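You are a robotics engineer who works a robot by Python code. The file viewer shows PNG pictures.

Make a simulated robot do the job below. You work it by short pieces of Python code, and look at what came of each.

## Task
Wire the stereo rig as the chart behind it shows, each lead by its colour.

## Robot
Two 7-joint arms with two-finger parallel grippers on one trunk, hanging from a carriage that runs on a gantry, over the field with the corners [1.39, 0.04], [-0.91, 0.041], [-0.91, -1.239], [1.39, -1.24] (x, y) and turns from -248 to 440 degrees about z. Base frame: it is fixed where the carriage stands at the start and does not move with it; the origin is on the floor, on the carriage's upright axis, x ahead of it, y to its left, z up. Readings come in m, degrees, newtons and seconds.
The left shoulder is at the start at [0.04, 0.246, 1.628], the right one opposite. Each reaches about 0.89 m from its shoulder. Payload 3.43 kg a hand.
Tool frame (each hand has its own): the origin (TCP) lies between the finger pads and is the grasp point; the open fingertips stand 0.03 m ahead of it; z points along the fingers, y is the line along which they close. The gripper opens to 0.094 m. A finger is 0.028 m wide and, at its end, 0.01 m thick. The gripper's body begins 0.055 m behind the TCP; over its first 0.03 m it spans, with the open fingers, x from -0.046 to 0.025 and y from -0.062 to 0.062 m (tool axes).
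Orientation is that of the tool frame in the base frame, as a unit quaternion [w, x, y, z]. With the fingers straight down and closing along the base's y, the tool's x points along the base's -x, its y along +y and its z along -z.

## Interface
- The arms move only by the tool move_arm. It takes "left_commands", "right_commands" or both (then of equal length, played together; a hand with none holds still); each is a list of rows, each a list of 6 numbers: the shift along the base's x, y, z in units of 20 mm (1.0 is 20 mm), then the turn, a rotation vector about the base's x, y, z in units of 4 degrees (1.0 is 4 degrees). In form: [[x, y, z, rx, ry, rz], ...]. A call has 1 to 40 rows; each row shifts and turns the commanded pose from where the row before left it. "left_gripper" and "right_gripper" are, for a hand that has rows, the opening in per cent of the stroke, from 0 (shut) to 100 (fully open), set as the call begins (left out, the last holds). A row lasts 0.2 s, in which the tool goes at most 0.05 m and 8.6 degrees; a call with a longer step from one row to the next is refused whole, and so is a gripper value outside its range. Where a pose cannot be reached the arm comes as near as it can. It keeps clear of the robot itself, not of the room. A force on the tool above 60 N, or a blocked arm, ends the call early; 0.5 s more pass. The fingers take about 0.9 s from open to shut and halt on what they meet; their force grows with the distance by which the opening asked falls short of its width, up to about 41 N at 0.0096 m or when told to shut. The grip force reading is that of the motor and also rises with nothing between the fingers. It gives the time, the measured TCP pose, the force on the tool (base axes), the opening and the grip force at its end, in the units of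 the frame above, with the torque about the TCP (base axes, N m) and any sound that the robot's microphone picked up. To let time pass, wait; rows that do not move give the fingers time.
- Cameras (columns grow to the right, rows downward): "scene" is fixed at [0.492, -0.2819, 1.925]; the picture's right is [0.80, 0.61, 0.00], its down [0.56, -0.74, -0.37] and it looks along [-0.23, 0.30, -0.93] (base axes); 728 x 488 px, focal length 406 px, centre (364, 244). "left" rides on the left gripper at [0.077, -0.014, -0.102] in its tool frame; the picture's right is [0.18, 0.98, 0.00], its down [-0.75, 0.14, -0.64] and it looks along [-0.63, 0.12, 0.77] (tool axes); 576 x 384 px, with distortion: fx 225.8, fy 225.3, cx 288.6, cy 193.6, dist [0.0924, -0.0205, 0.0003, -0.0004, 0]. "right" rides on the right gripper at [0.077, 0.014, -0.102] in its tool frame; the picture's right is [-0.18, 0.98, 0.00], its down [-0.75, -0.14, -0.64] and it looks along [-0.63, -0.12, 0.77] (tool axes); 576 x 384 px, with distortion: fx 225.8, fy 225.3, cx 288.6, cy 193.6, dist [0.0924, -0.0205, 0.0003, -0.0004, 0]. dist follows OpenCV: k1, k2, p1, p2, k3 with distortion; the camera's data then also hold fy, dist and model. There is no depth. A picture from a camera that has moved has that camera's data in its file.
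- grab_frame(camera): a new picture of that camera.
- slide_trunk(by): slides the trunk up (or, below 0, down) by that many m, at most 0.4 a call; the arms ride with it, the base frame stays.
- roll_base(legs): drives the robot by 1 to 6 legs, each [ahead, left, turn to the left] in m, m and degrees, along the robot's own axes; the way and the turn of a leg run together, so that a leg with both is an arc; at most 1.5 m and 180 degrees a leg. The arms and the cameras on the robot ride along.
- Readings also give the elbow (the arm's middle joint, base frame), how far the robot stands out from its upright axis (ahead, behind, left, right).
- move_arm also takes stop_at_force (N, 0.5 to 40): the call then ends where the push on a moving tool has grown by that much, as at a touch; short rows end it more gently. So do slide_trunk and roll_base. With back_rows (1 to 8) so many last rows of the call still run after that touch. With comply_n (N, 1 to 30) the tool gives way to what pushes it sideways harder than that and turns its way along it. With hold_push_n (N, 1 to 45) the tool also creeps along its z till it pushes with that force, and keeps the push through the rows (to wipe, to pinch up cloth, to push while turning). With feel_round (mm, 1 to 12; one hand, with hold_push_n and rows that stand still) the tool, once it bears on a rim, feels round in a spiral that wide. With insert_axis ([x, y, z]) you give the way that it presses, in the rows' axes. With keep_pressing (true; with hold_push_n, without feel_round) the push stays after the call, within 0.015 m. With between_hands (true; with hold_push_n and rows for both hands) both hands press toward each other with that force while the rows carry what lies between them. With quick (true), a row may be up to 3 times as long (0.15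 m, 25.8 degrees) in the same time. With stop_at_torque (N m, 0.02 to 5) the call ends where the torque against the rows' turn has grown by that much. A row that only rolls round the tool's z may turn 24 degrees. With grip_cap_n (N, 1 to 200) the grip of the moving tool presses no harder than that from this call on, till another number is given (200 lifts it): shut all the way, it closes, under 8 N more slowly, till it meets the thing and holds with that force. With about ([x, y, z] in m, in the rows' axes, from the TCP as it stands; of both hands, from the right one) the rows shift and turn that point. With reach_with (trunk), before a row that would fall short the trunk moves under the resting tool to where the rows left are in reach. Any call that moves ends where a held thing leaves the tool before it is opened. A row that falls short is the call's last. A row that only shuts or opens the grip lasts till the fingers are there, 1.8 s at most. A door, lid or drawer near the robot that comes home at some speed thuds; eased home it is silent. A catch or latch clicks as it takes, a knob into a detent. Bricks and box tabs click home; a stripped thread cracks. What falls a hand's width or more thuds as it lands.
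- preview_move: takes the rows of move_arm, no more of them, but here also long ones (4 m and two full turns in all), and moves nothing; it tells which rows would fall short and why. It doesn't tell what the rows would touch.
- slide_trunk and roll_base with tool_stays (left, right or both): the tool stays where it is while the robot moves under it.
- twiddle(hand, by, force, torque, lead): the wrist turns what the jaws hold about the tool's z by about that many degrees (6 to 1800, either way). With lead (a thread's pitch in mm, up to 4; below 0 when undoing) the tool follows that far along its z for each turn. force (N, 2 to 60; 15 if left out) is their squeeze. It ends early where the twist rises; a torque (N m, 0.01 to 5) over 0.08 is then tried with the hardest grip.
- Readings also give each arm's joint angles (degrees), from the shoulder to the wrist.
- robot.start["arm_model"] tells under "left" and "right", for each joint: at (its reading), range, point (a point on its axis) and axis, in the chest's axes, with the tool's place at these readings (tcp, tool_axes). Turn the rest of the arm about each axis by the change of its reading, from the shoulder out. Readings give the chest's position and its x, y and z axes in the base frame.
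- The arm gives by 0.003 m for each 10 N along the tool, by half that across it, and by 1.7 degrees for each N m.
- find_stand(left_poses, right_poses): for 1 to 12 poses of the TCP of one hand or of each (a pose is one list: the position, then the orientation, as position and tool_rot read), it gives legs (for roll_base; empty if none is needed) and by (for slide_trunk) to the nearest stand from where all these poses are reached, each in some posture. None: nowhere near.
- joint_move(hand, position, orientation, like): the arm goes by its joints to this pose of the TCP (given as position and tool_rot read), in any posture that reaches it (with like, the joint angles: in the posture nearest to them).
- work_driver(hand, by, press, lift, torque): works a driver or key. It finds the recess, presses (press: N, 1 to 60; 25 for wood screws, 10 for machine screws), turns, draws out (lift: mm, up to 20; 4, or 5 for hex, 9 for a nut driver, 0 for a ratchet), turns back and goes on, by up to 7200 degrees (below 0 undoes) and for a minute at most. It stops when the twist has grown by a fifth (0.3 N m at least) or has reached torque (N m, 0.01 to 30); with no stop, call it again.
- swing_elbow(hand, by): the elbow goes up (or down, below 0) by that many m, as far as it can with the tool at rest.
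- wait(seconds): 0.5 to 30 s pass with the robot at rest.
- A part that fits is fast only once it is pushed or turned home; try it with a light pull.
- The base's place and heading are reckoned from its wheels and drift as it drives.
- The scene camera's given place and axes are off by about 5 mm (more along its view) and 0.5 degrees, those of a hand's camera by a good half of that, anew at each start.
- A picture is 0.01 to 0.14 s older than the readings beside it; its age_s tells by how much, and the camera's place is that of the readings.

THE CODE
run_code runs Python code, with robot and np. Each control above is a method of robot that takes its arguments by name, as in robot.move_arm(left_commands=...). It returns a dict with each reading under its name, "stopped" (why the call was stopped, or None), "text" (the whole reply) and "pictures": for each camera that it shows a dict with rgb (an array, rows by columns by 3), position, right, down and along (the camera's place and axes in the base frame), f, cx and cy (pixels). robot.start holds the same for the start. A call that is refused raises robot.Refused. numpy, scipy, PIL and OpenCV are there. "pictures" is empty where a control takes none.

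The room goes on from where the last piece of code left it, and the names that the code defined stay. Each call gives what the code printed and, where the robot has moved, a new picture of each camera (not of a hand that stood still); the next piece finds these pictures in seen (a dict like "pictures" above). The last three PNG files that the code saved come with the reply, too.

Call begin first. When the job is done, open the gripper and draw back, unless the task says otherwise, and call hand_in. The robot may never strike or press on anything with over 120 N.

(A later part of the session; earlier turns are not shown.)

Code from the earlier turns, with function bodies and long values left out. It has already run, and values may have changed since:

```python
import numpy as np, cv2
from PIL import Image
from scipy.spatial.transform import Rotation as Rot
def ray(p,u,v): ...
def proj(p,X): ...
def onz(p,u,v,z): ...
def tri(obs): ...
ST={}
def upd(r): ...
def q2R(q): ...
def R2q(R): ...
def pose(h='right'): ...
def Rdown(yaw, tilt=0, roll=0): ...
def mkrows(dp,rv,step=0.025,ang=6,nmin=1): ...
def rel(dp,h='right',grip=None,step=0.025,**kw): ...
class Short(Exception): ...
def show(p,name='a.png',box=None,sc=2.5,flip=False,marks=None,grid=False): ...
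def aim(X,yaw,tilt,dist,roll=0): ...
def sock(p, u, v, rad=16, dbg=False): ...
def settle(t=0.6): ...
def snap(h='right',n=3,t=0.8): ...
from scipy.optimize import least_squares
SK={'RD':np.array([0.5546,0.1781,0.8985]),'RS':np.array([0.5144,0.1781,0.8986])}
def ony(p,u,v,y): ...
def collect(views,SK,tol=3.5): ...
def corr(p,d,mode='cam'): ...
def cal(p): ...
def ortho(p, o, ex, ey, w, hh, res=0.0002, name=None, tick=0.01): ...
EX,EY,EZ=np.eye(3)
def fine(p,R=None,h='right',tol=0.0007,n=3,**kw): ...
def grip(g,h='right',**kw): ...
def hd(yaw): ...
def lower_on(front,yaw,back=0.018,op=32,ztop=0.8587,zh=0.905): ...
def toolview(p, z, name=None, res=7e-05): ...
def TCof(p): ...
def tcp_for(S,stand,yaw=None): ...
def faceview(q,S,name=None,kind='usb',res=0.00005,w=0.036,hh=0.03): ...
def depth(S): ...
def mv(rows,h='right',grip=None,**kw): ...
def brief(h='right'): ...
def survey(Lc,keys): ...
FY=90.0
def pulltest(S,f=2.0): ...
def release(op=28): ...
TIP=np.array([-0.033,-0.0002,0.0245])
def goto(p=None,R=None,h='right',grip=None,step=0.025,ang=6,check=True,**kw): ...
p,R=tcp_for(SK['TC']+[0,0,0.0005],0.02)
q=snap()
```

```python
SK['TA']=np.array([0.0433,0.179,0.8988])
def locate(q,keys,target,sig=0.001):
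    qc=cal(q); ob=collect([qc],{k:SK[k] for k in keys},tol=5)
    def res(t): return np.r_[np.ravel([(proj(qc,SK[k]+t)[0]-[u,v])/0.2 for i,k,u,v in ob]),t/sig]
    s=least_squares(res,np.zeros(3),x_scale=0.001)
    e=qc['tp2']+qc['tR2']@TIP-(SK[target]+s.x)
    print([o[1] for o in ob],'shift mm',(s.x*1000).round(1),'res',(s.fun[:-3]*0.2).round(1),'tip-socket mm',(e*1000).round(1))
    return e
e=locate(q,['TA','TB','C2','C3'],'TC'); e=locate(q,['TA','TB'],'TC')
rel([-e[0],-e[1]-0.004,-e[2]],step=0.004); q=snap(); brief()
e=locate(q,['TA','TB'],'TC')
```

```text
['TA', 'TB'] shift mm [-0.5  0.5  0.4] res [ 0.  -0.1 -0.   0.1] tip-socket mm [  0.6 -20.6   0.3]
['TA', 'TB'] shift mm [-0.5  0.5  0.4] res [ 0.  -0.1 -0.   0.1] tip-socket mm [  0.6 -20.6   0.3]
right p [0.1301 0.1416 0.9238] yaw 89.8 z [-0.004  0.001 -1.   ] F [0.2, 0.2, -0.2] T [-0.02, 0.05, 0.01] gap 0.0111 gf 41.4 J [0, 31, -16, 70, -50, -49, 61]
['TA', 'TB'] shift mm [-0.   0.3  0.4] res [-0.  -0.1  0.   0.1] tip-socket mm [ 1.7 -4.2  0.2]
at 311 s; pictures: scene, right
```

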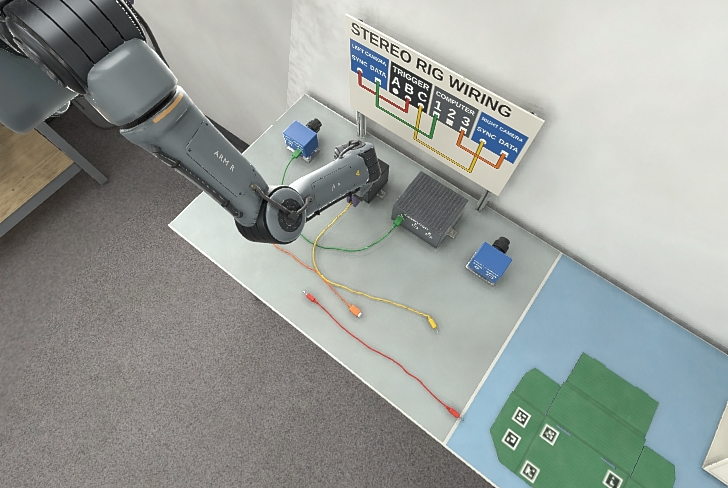

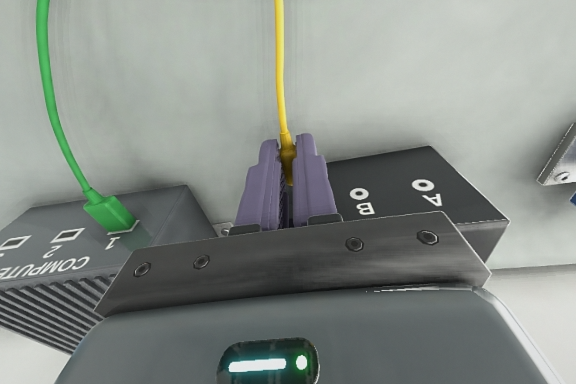

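```python
def servo(keys,target,stand=0.003,n=5,tol=0.00045):
    for i in range(n):
        q=snap(t=0.6); e=locate(q,keys,target)
        if abs(e[0])<tol and abs(e[2])<tol and abs(e[1]+stand)<0.0015: break
        g=1.0 if i==0 else 0.8
        rel([-e[0]*g,-(e[1]+stand),-e[2]*g],step=0.003)
    return e
e=servo(['TA','TB'],'TC')
o=rel(hd(FY)*0.016,step=0.0007,stop_at_force=5); brief(); print('depth',depth(SK['TC']))
q=snap(); brief(); e=locate(q,['TA','TB'],'TC')
```

```text
['TA', 'TB'] shift mm [-0.   0.3  0.5] res [-0.  -0.1  0.   0.1] tip-socket mm [ 1.8 -4.2  0.2]
['TA', 'TB'] shift mm [0.6 0.2 0.4] res [-0.  -0.1  0.1  0.1] tip-socket mm [-0.2 -3.4  0.4]
STOPPED stopped in row 11 (right hand): the force on the tool changed by as much as was asked; the
right p [0.1272 0.149  0.9232] yaw 89.8 z [-0.001 -0.001 -1.   ] F [2.2, 0.2, -0.1] T [0.01, -0.05, -0.02] gap 0.0111 gf 40.9 J [1, 31, -16, 69, -50, -49, 61]
depth 0.0029752257733379195
right p [0.1272 0.1487 0.923 ] yaw 89.8 z [-0.001  0.001 -1.   ] F [1.5, -0.4, 2.1] T [0.09, -0.05, -0.03] gap 0.0111 gf 41.0 J [1, 31, -16, 69, -50, -49, 60]
['TA', 'TB'] shift mm [-0.1  0.3  0.1] res [ 0. -0. -0.  0.] tip-socket mm [-0.1  2.9  0.9]
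at 316 s; pictures: scene, right
```

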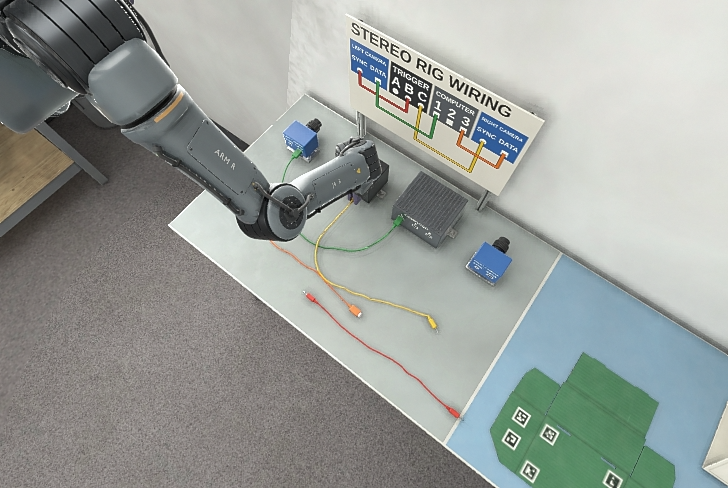

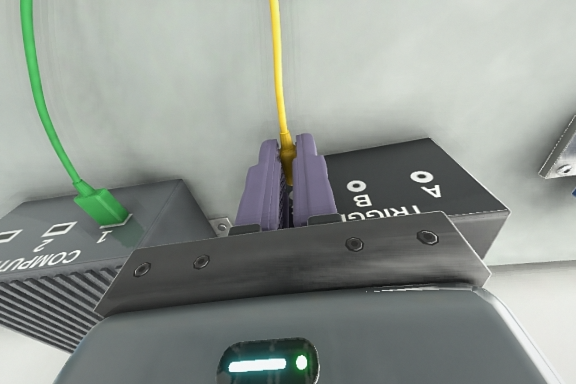

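```python
o=rel(hd(FY)*0.017+[0.0004,0,0.0004],step=0.0007,stop_at_force=18); brief(); print('depth',depth(SK['TC']))
q=snap(); brief(); e=locate(q,['TA','TB'],'TC')
Image.fromarray(np.hstack([faceview(q,SK['TC'],kind='pin'),toolview(q,0.024,res=0.07/600)])).save('a.png')
```

```text
HEARD snap
right p [0.1269 0.1592 0.9247] yaw 90.0 z [-0.001 -0.01  -1.   ] F [0.4, -10.1, 6.3] T [-0.06, -0.04, -0.03] gap 0.0111 gf 40.9 J [4, 30, -16, 66, -51, -50, 60]
depth 0.012966374098802136
right p [0.1269 0.1593 0.9247] yaw 90.0 z [-0.001 -0.01  -1.   ] F [1.7, -10.2, 6.6] T [-0.06, -0.03, -0.07] gap 0.0111 gf 41.1 J [4, 30, -16, 66, -51, -50, 60]
['TA', 'TB'] shift mm [-0.8 -0.4  0.7] res [-0.1 -0.1  0.   0.1] tip-socket mm [ 0.1 14.   1. ]
standoff -0.0137 tip offset x -0.0008 z 0.0017
at 323 s; pictures: scene, right, a.png
```

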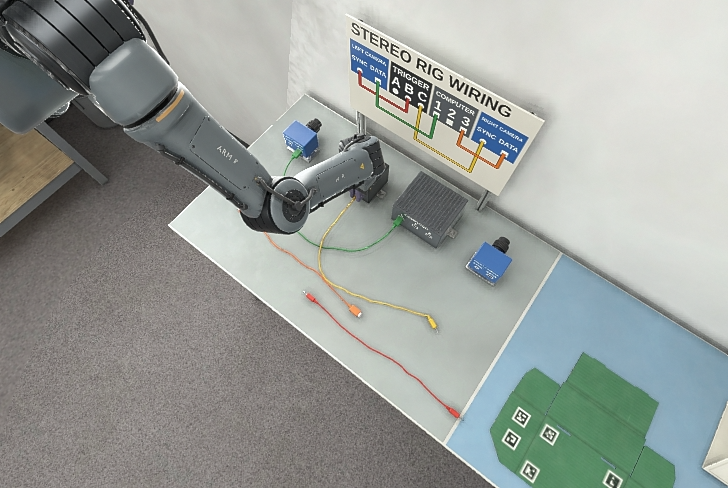

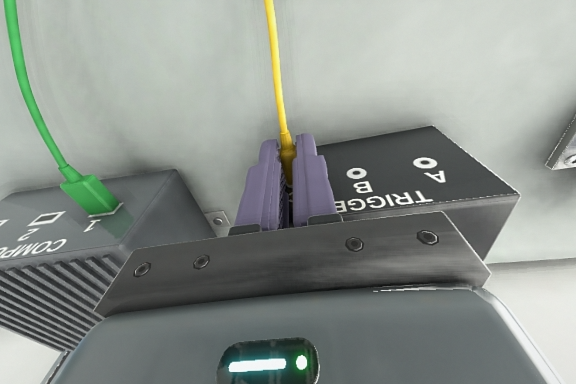

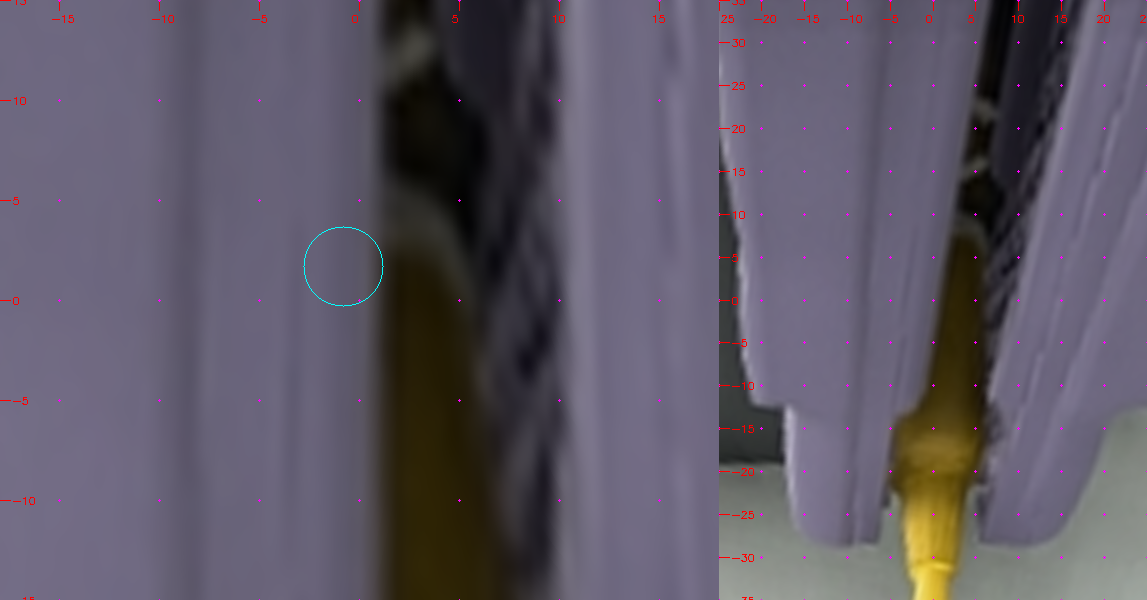

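```python
pulltest(SK['TC']); release(22)
goto([0.12,0.08,0.98],Rdown(90,5),grip=100)
q=snap(); show(q,'a.png',sc=2,flip=True)
upd(robot.joint_move(hand='right',position=[0.05,0.05,1.0],orientation=R2q(Rdown(90)),like=[-10,5,-10,90,0,-75,10])); brief()
upd(robot.roll_base(legs=[[0,-0.42,0]])); brief(); print(ST['robot x, y, heading'])
goto([0.47,0.0,0.96],Rdown(20),grip=80); brief()
q=cal(snap()); ortho(q,[0.49,0.0,0.8557],EX,EY,0.16,0.12,0.00015,'b.png')
```

```text
[(-11.6, 13.1), (-8.8, 13.0), (-7.6, 13.0), (-5.0, 13.0), (-5.2, 13.0), (-3.2, 13.0), (-1.2, 13.1), (1.4, 13.0), (0.8, 13.0), (0.8, 13.0), (4.0, 12.9)]
right p [0.1268 0.159  0.9245] yaw 89.8 z [-0.001 -0.001 -1.   ] F [1.3, -2.3, 0.7] T [0.03, 0.0, -0.03] gap 0.0111 gf 41.3 J [3, 30, -16, 67, -51, -49, 60]
right p [0.1268 0.1611 0.9247] yaw 89.8 z [-0.001 -0.001 -1.   ] F [0.7, -1.0, -0.4] T [-0.03, -0.01, 0.0] gap 0.0207 gf 0.1 J [3, 30, -16, 67, -51, -49, 60]
right p [0.0494 0.0501 0.999 ] yaw 90.0 z [ 0.003  0.006 -1.   ] F [-0.5, -0.5, 0.2] T [0.0, -0.01, 0.03] gap 0.0937 gf 0.1 J [-27, -4, 10, 107, -5, -79, -5]
right p [0.476  0.0451 1.0005] yaw 89.6 z [ 0.003  0.006 -1.   ] F [-0.3, 0.2, 0.4] T [0.03, 0.03, 0.01] gap 0.0937 gf 0.1 J [-27, -4, 10, 107, -5, -79, -5]
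[0.1837, -0.2065, 89.2]
right p [0.47   0.0001 0.9589] yaw 19.9 z [-0.007  0.003 -1.   ] F [0.4, 0.6, 0.3] T [-0.04, 0.01, -0.01] gap 0.0747 gf 0.1 J [-32, -6, 10, 103, -2, -71, 58]
at 349 s; pictures: scene, right, left, a.png, b.png
```

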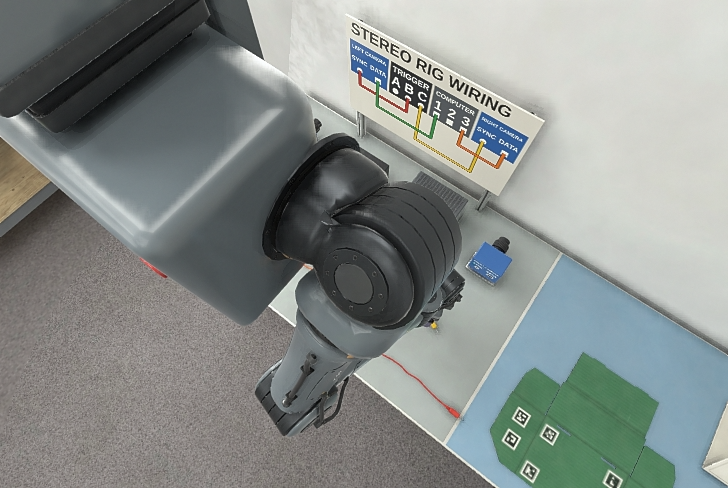

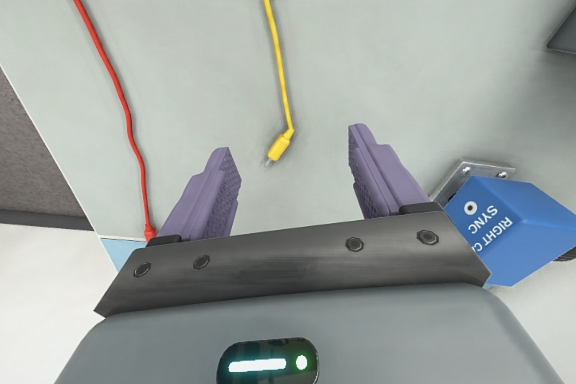

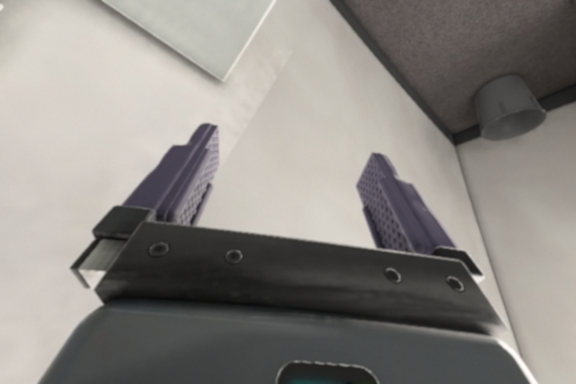

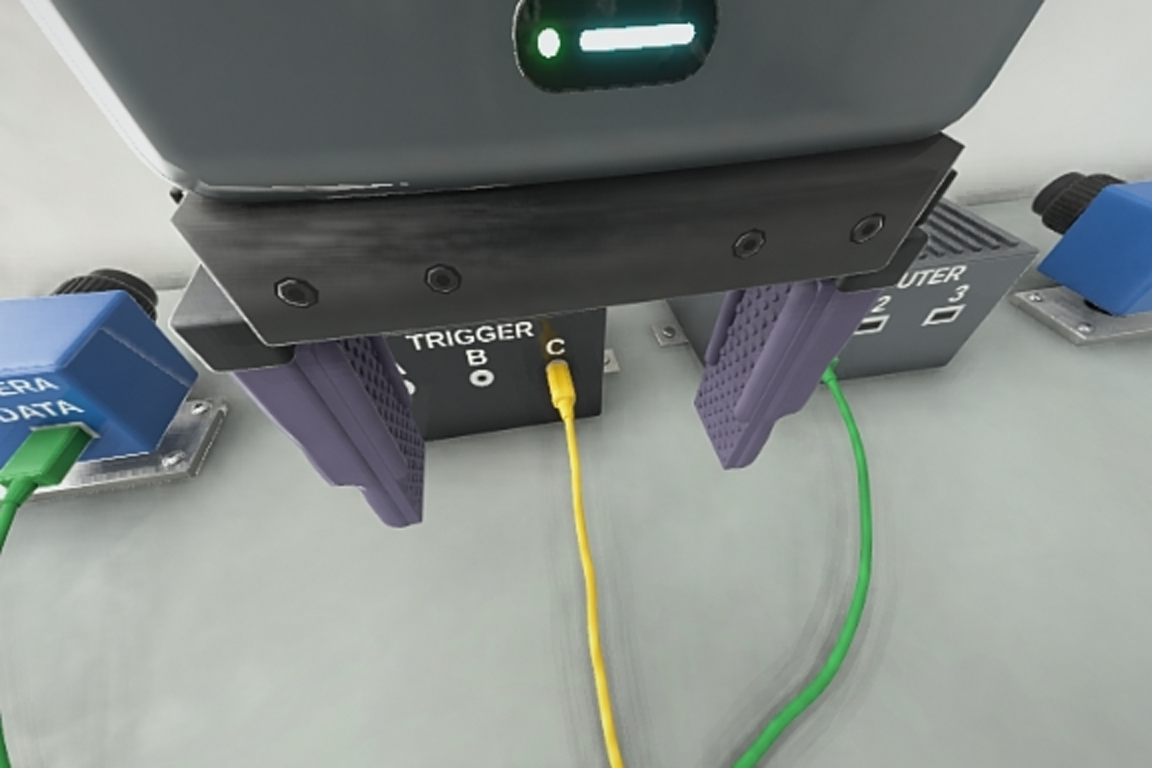

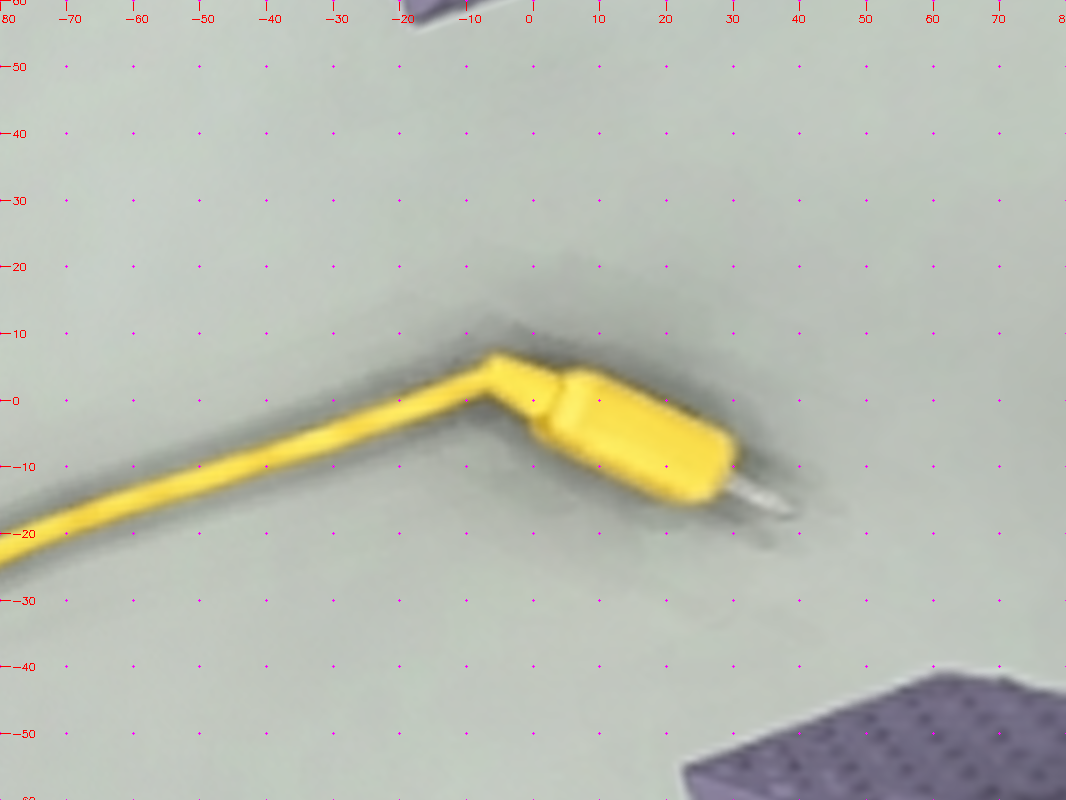

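```python
L=[]
Xc=np.array([0.535,0.179,0.9])
for X,yaw,tilt,dist in [(Xc,90,0,0.07),(Xc,90,25,0.08),(Xc,115,10,0.08),(Xc,60,10,0.08),(np.array([0.35,0.179,0.9]),90,20,0.1),(np.array([0.35,0.179,0.9]),90,0,0.08)]:
    p,R=aim(X,yaw,tilt,dist)
    try: goto(p,R,grip=100)
    except Short as e: print('skip',e); continue
    L.append(snap()); brief()
print({k:SK[k] for k in ['C2','C3','RS','RD']})
survey([cal(p) for p in L],['C2','C3','RS','RD'])
goto([0.45,0.02,0.96],Rdown(30),grip=50)
goto([0.50,-0.003,0.915],Rdown(-26)); brief()
q=cal(snap()); ortho(q,[0.517,-0.011,0.8557],hd(-26),hd(64),0.07,0.04,0.00006,'b.png',tick=0.005)
```

```text
right p [0.528  0.1386 0.9705] yaw 89.8 z [ 0.001  0.001 -1.   ] F [-0.2, 0.1, -0.8] T [-0.04, -0.02, 0.01] gap 0.0934 gf 0.0 J [-8, 6, 14, 86, -37, -76, 22]
right p [0.525  0.1057 0.9524] yaw 90.0 z [ 0.001  0.426 -0.905] F [-0.8, -0.1, -0.5] T [-0.01, -0.02, 0.03] gap 0.0934 gf 0.1 J [-27, 12, 5, 94, -16, -40, 16]
right p [0.5529 0.1234 0.968 ] yaw 115.2 z [-0.076  0.155 -0.985] F [-0.6, 0.1, -0.7] T [0.02, 0.03, -0.03] gap 0.0934 gf 0.2 J [-14, 20, 9, 86, -50, -54, 18]
right p [0.4988 0.1325 0.9683] yaw 60.0 z [ 0.088  0.15  -0.985] F [0.6, 0.0, 0.5] T [0.01, 0.01, 0.0] gap 0.0934 gf 0.1 J [-16, 10, 0, 93, -11, -67, 43]
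right p [0.3411 0.0946 0.9709] yaw 89.9 z [ 0.003  0.343 -0.94 ] F [-0.3, -0.9, -0.1] T [-0.01, 0.0, 0.02] gap 0.0934 gf 0.1 J [-15, 23, -39, 99, 13, -57, 32]
right p [0.342  0.1364 0.9783] yaw 90.0 z [ 0.    -0.003 -1.   ] F [0.2, 0.0, -1.0] T [0.05, 0.04, -0.01] gap 0.0934 gf 0.1 J [-9, 5, -16, 90, -13, -80, 29]
{'C2': array([0.3151, 0.1787, 0.9   ]), 'C3': array([0.3611, 0.1787, 0.8997]), 'RS': array([0.5148, 0.1783, 0.8996]), 'RD': array([0.5547, 0.1783, 0.8995])}
C2 [0.3153 0.1786 0.9004] [0.0007, 0.0007, 0.0006]
C3 [0.3612 0.1784 0.9002] [0.0005, 0.0006, 0.0007, 0.0005]
RS [0.5148 0.1783 0.8999] [0.0006, 0.0006, 0.0007, 0.0002, 0.0007, 0.0005]
RD [0.5547 0.1783 0.8998] [0.0006, 0.0006, 0.0007, 0.0002, 0.0007, 0.0006]
right p [ 0.5004 -0.0053  0.9147] yaw -26.1 z [-0.004  0.001 -1.   ] F [0.0, -0.4, -0.3] T [-0.03, 0.0, -0.03] gap 0.0466 gf 0.0 J [-26, -10, 20, 93, 0, -65, 92]
at 371 s; pictures: scene, right, b.png
```

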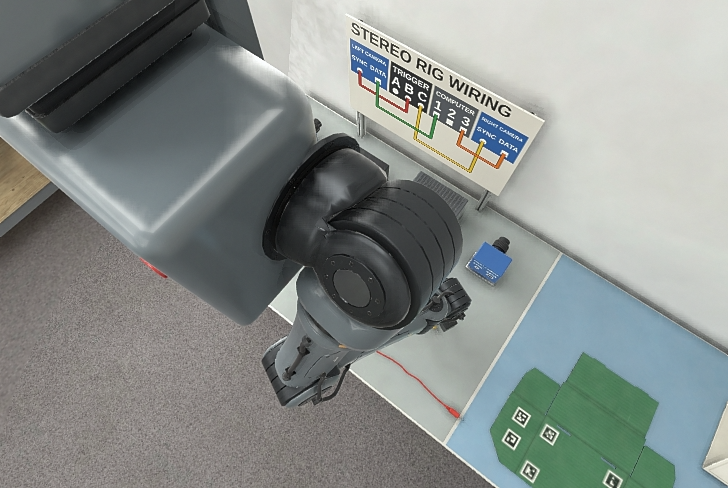

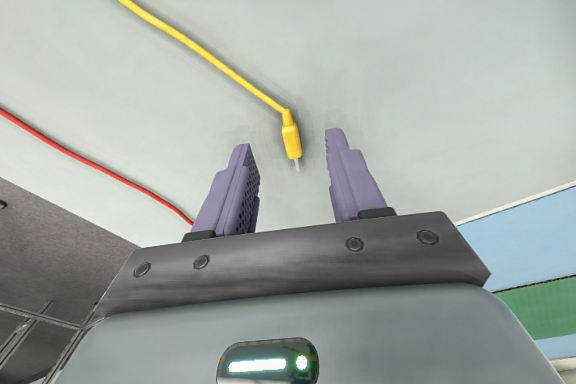

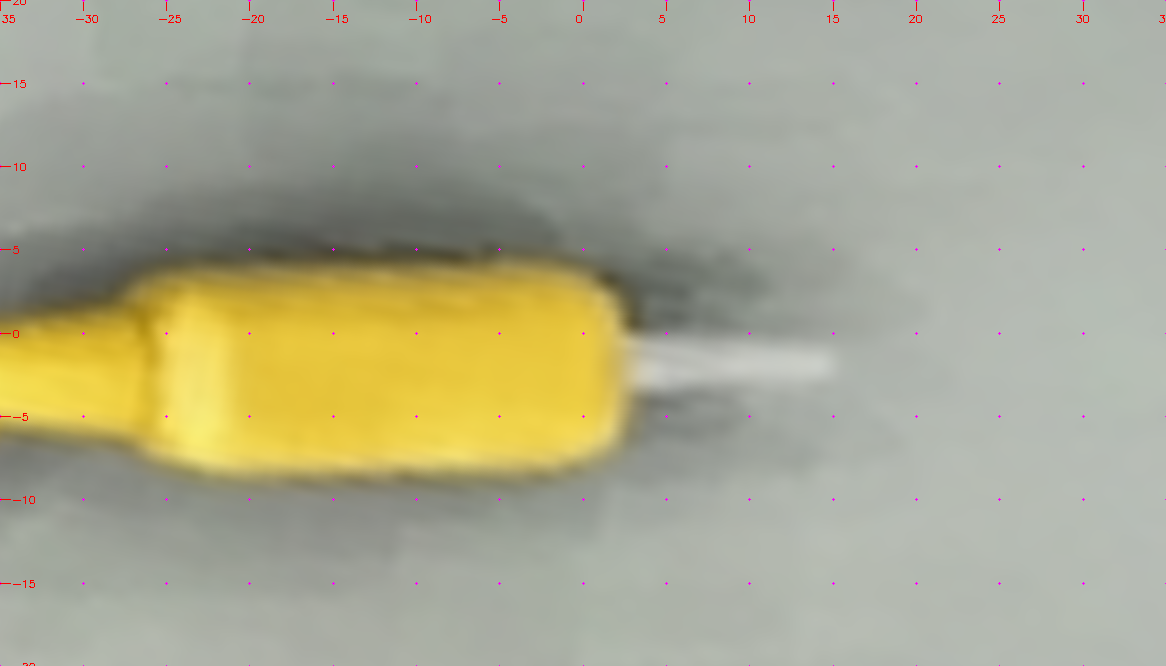

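```python
f=np.array([0.517,-0.011,0])+0.0012*hd(-26)-0.002*hd(64)
lower_on(f,-25.4,back=0.0185,op=26)
p0=snap()
grip(0,grip_cap_n=200); brief()
p1=snap()
rel([0,0,0.02],step=0.004); brief()
p2=snap()
Image.fromarray(np.hstack([toolview(p,0.024,res=0.0001) for p in (p0,p1,p2)])).save('a.png')
```

```text
STOPPED stopped in row 7 (right hand): the force on the tool changed by as much as was asked; the 
right p [ 0.5    -0.0055  0.8799] yaw -25.3 z [-0.003 -0.003 -1.   ] F [0.4, 0.2, 0.6] T [-0.02, -0.01, 0.0] gap 0.0245 gf 0.1 J [-23, -9, 20, 85, 0, -60, 91]
right p [ 0.5012 -0.0052  0.8803] yaw -25.4 z [ 0.003  0.005 -1.   ] F [0.8, 0.2, 1.1] T [0.01, -0.01, 0.05] gap 0.0105 gf 41.2 J [-23, -9, 20, 85, 0, -59, 91]
right p [ 0.5    -0.005   0.8994] yaw -25.4 z [ 0.005  0.003 -1.   ] F [0.2, -0.6, 0.9] T [-0.05, 0.0, 0.0] gap 0.0105 gf 41.1 J [-25, -10, 20, 90, 1, -62, 91]
at 385 s; pictures: scene, right, a.png
```

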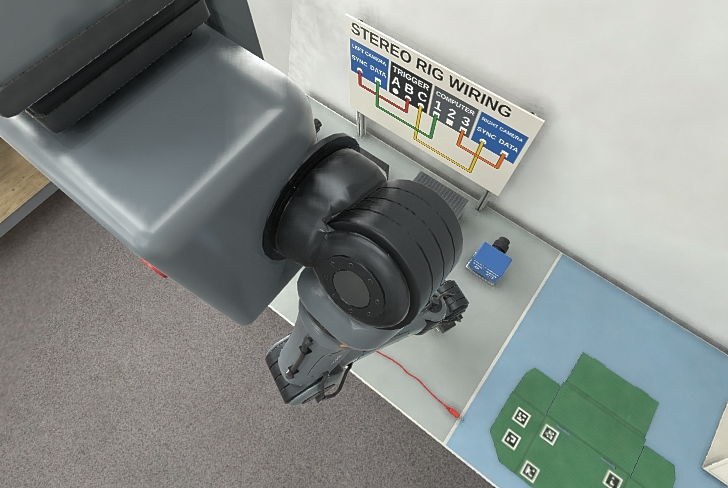

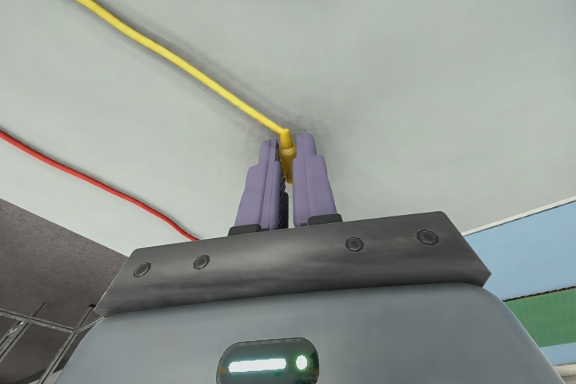

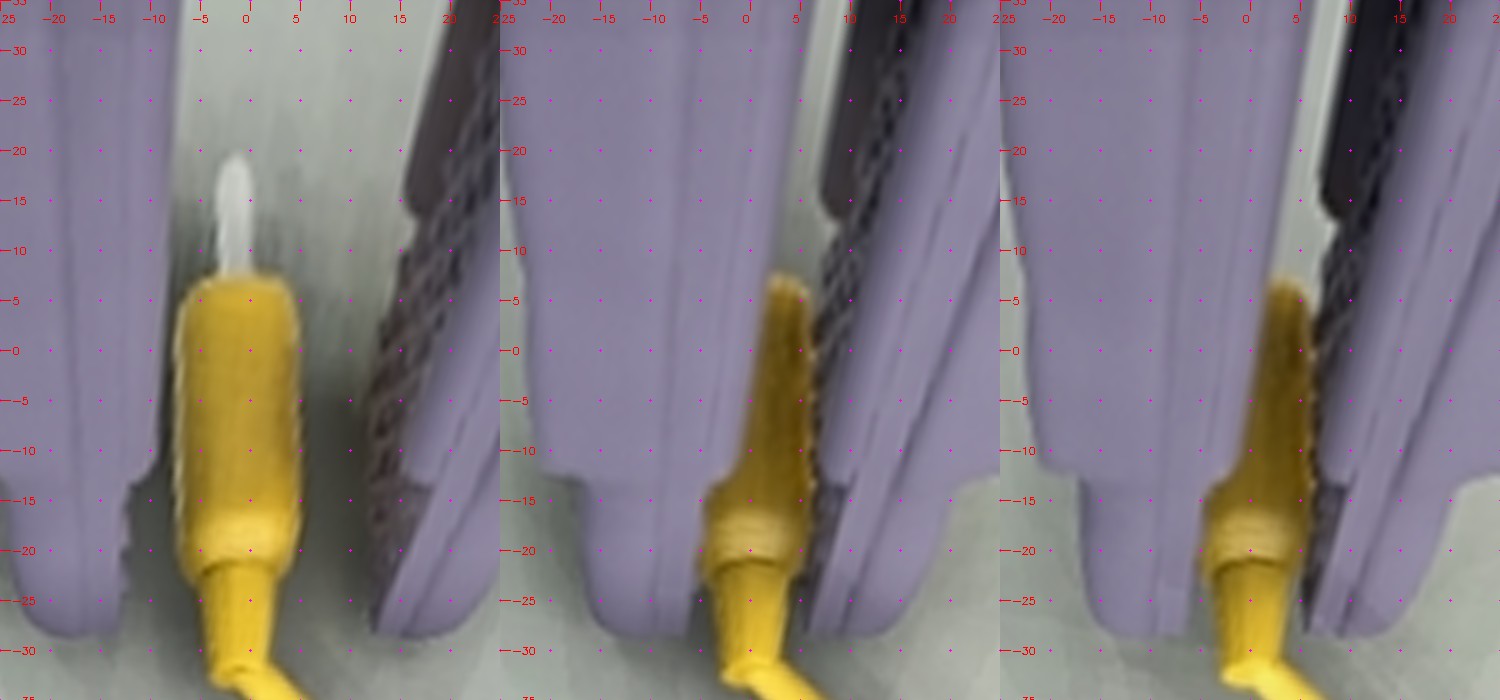

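```python
TIP=np.array([-0.032,-0.0002,0.025]); FY=90.0
goto([0.505,0.02,0.925],Rdown(25),step=0.012,ang=5)
goto([0.515,0.08,0.925],Rdown(90),step=0.012,ang=5)
p,R=tcp_for(SK['RS'],0.008); goto(p,R,step=0.008); fine(p,R); brief()
q=snap(); e=locate(q,['C2','C3','RD'],'RS')
Image.fromarray(np.hstack([faceview(q,SK['RS'],kind='pin',w=0.02),faceview(q,SK['RD'],kind='pin',w=0.025),faceview(q,SK['C3'],kind='pin',w=0.025)])).save('a.png')
```

```text
right p [0.5144 0.1397 0.9251] yaw 89.7 z [ 0.003 -0.    -1.   ] F [-0.3, 0.1, 0.9] T [0.0, -0.02, 0.0] gap 0.0105 gf 41.1 J [-5, 17, -1, 75, -41, -63, 40]
['C3'] shift mm [-0.4 -0.1  0.4] res [-0. -0.] tip-socket mm [-0.7 -6.8  0.1]
standoff 0.0069 tip offset x -0.0011 z 0.0004
standoff 0.0069 tip offset x -0.0410 z 0.0006
standoff 0.0071 tip offset x 0.1525 z 0.0001
at 397 s; pictures: scene, right, a.png
```

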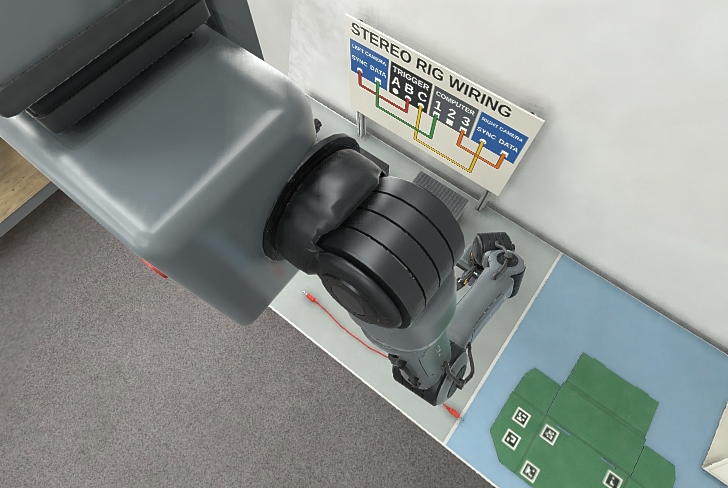

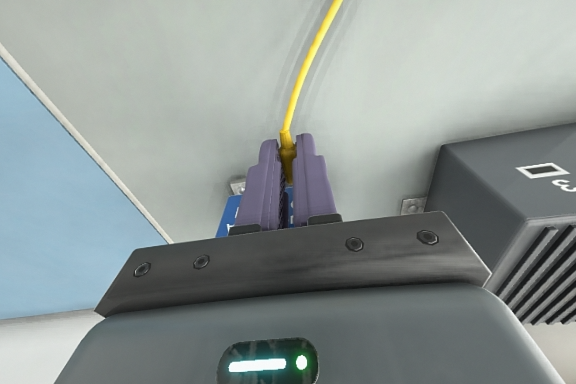

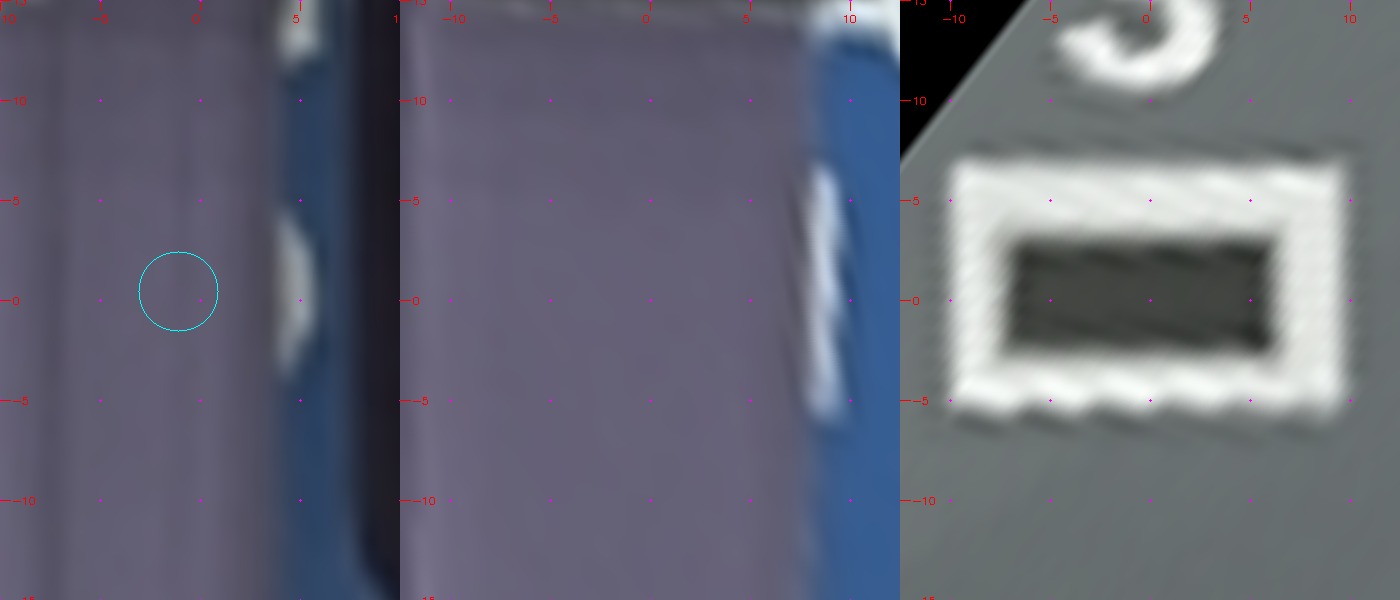

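```python
e=servo(['C3'],'RS')
o=rel(hd(FY)*0.014,step=0.0007,stop_at_force=5); brief(); print('depth',depth(SK['RS']))
q=snap(); brief(); e=locate(q,['C3'],'RS')
Image.fromarray(np.hstack([faceview(q,SK['RS'],kind='pin',w=0.02),faceview(q,SK['RD'],kind='pin',w=0.025),faceview(q,SK['C3'],kind='pin',w=0.025)])).save('a.png')
```

```text
['C3'] shift mm [-0.4 -0.1  0.3] res [-0. -0.] tip-socket mm [-0.7 -6.8  0.1]
['C3'] shift mm [0.1 0.2 0.1] res [ 0. -0.] tip-socket mm [-0.1 -3.3  0.1]
right p [0.5148 0.1545 0.9244] yaw 89.5 z [ 0.001 -0.004 -1.   ] F [-1.7, -3.9, 0.2] T [-0.06, -0.02, 0.02] gap 0.0105 gf 40.4 J [-2, 17, -1, 72, -41, -63, 39]
depth 0.008103594462031627
right p [0.5149 0.1545 0.9244] yaw 89.7 z [-0.001 -0.004 -1.   ] F [-0.4, -3.6, -0.1] T [-0.06, 0.02, 0.0] gap 0.0105 gf 40.7 J [-2, 17, -1, 72, -41, -63, 39]
[] shift mm [0. 0. 0.] res [] tip-socket mm [ 0.6  8.6 -0.3]
standoff -0.0086 tip offset x 0.0006 z -0.0003
standoff -0.0085 tip offset x -0.0393 z -0.0002
standoff -0.0084 tip offset x 0.1542 z -0.0006
at 404 s; pictures: scene, right, a.png
```

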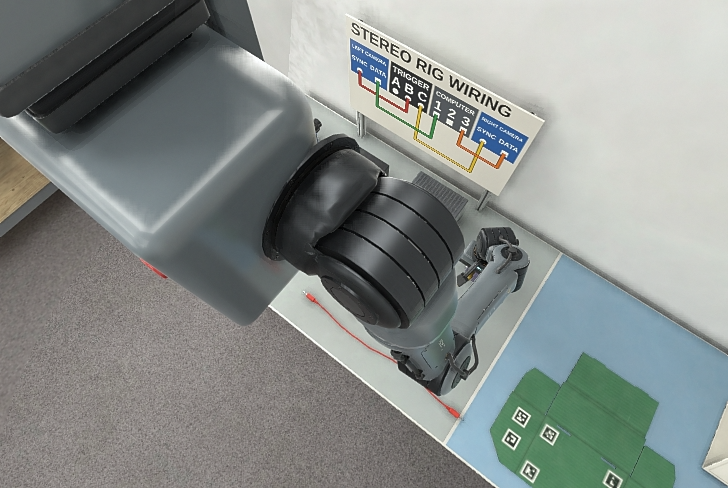

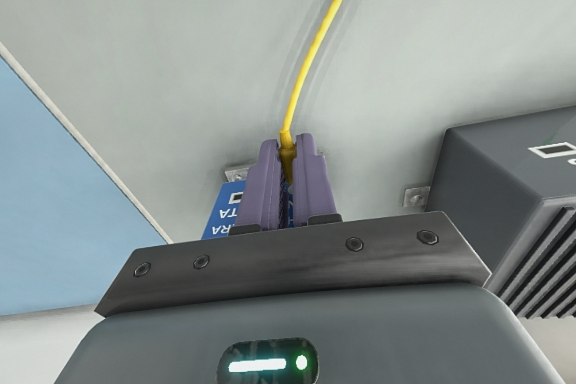

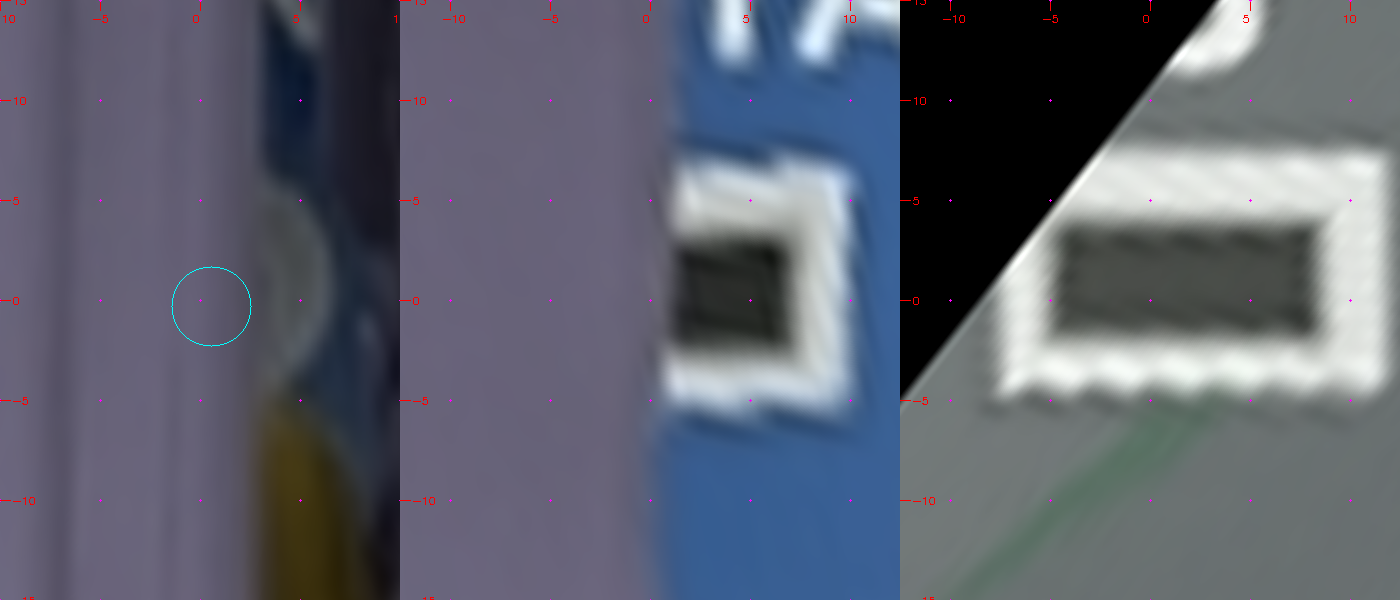

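```python
o=rel(hd(FY)*0.010,step=0.0007,stop_at_force=14); brief(); print('depth',depth(SK['RS']))
q=snap(); brief()
Image.fromarray(np.hstack([faceview(q,SK['RS'],kind='pin'),toolview(q,0.024,res=0.07/600)])).save('a.png')
```

```text
HEARD snap
right p [0.5143 0.1603 0.9246] yaw 89.8 z [ 0.007 -0.007 -1.   ] F [-2.4, -12.1, 7.2] T [-0.06, 0.03, 0.04] gap 0.0105 gf 41.1 J [0, 16, -2, 71, -40, -64, 39]
depth 0.013834423477477736
right p [0.5143 0.1603 0.9245] yaw 89.8 z [ 0.007 -0.007 -1.   ] F [-1.3, -12.8, 7.4] T [-0.09, 0.02, 0.04] gap 0.0105 gf 41.3 J [0, 16, -2, 71, -40, -64, 39]
standoff -0.0147 tip offset x -0.0000 z -0.0003
at 408 s; pictures: scene, right, a.png
```

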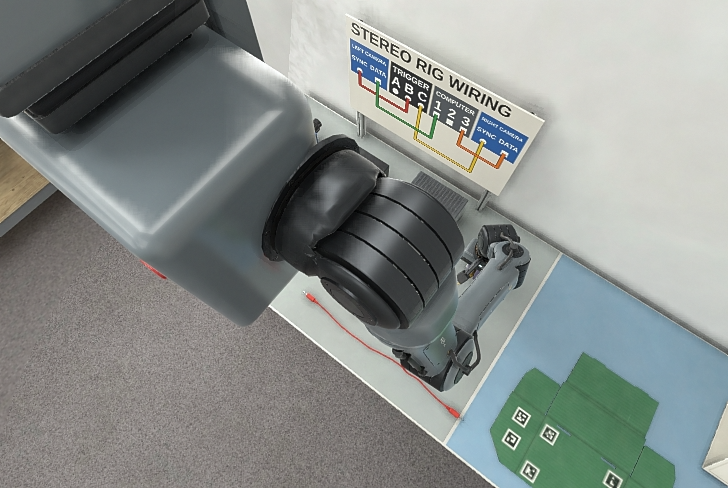

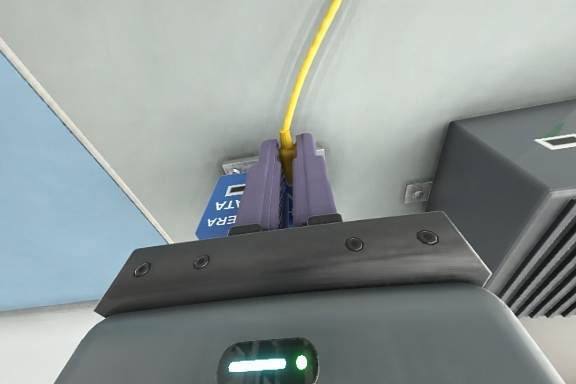

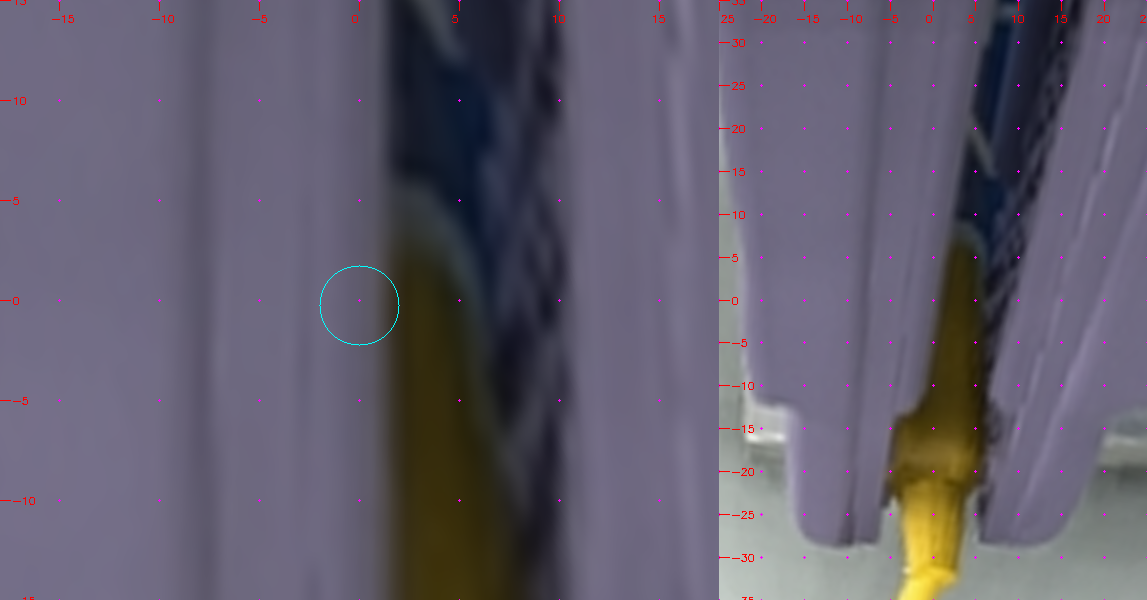

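```python
pulltest(SK['RS']); release(22)
goto([0.50,0.08,0.98],Rdown(90,5),grip=100)
q=snap(); show(q,'a.png',sc=2,flip=True)
upd(robot.joint_move(hand='right',position=[0.45,0.0,1.0],orientation=R2q(Rdown(90)),like=[-20,0,0,100,0,-75,0])); brief()
upd(robot.roll_base(legs=[[-0.05,0.42,0]])); brief(); print(ST['robot x, y, heading'])
q=snap('scene',t=0.5); show(q,'b.png',(220,130,520,430),4)
```

```text
[(-11.6, 13.8), (-12.0, 13.8), (-10.0, 13.9), (-6.5, 13.8), (-3.0, 13.8), (-4.1, 13.8), (-2.6, 13.8), (-0.9, 13.8), (-0.0, 13.8), (1.3, 13.8), (2.0, 13.8), (2.4, 13.8)]
right p [0.5141 0.1601 0.9244] yaw 89.7 z [ 0.008 -0.    -1.   ] F [2.0, -1.1, -2.5] T [-0.1, -0.03, -0.05] gap 0.0105 gf 40.7 J [-1, 17, -2, 71, -40, -63, 39]
right p [0.5125 0.1617 0.9253] yaw 89.7 z [ 0.008 -0.    -1.   ] F [0.1, 0.0, -0.3] T [-0.01, 0.0, -0.01] gap 0.0204 gf 0.0 J [-1, 17, -2, 71, -40, -64, 39]
right p [0.45   0.0003 1.0003] yaw 90.0 z [ 0.001  0.001 -1.   ] F [-0.1, -0.4, 0.7] T [-0.01, -0.02, 0.03] gap 0.0938 gf 0.1 J [-35, 0, 5, 112, -15, -76, 10]
right p [ 0.0305 -0.0448  0.9995] yaw 90.2 z [ 0.003  0.003 -1.   ] F [1.7, 0.6, -0.3] T [-0.03, 0.01, -0.02] gap 0.0938 gf 0.0 J [-35, 1, 5, 112, -15, -76, 10]
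[-0.2382, -0.2507, 89.2]
at 431 s; pictures: scene, right, left, a.png, b.png
```

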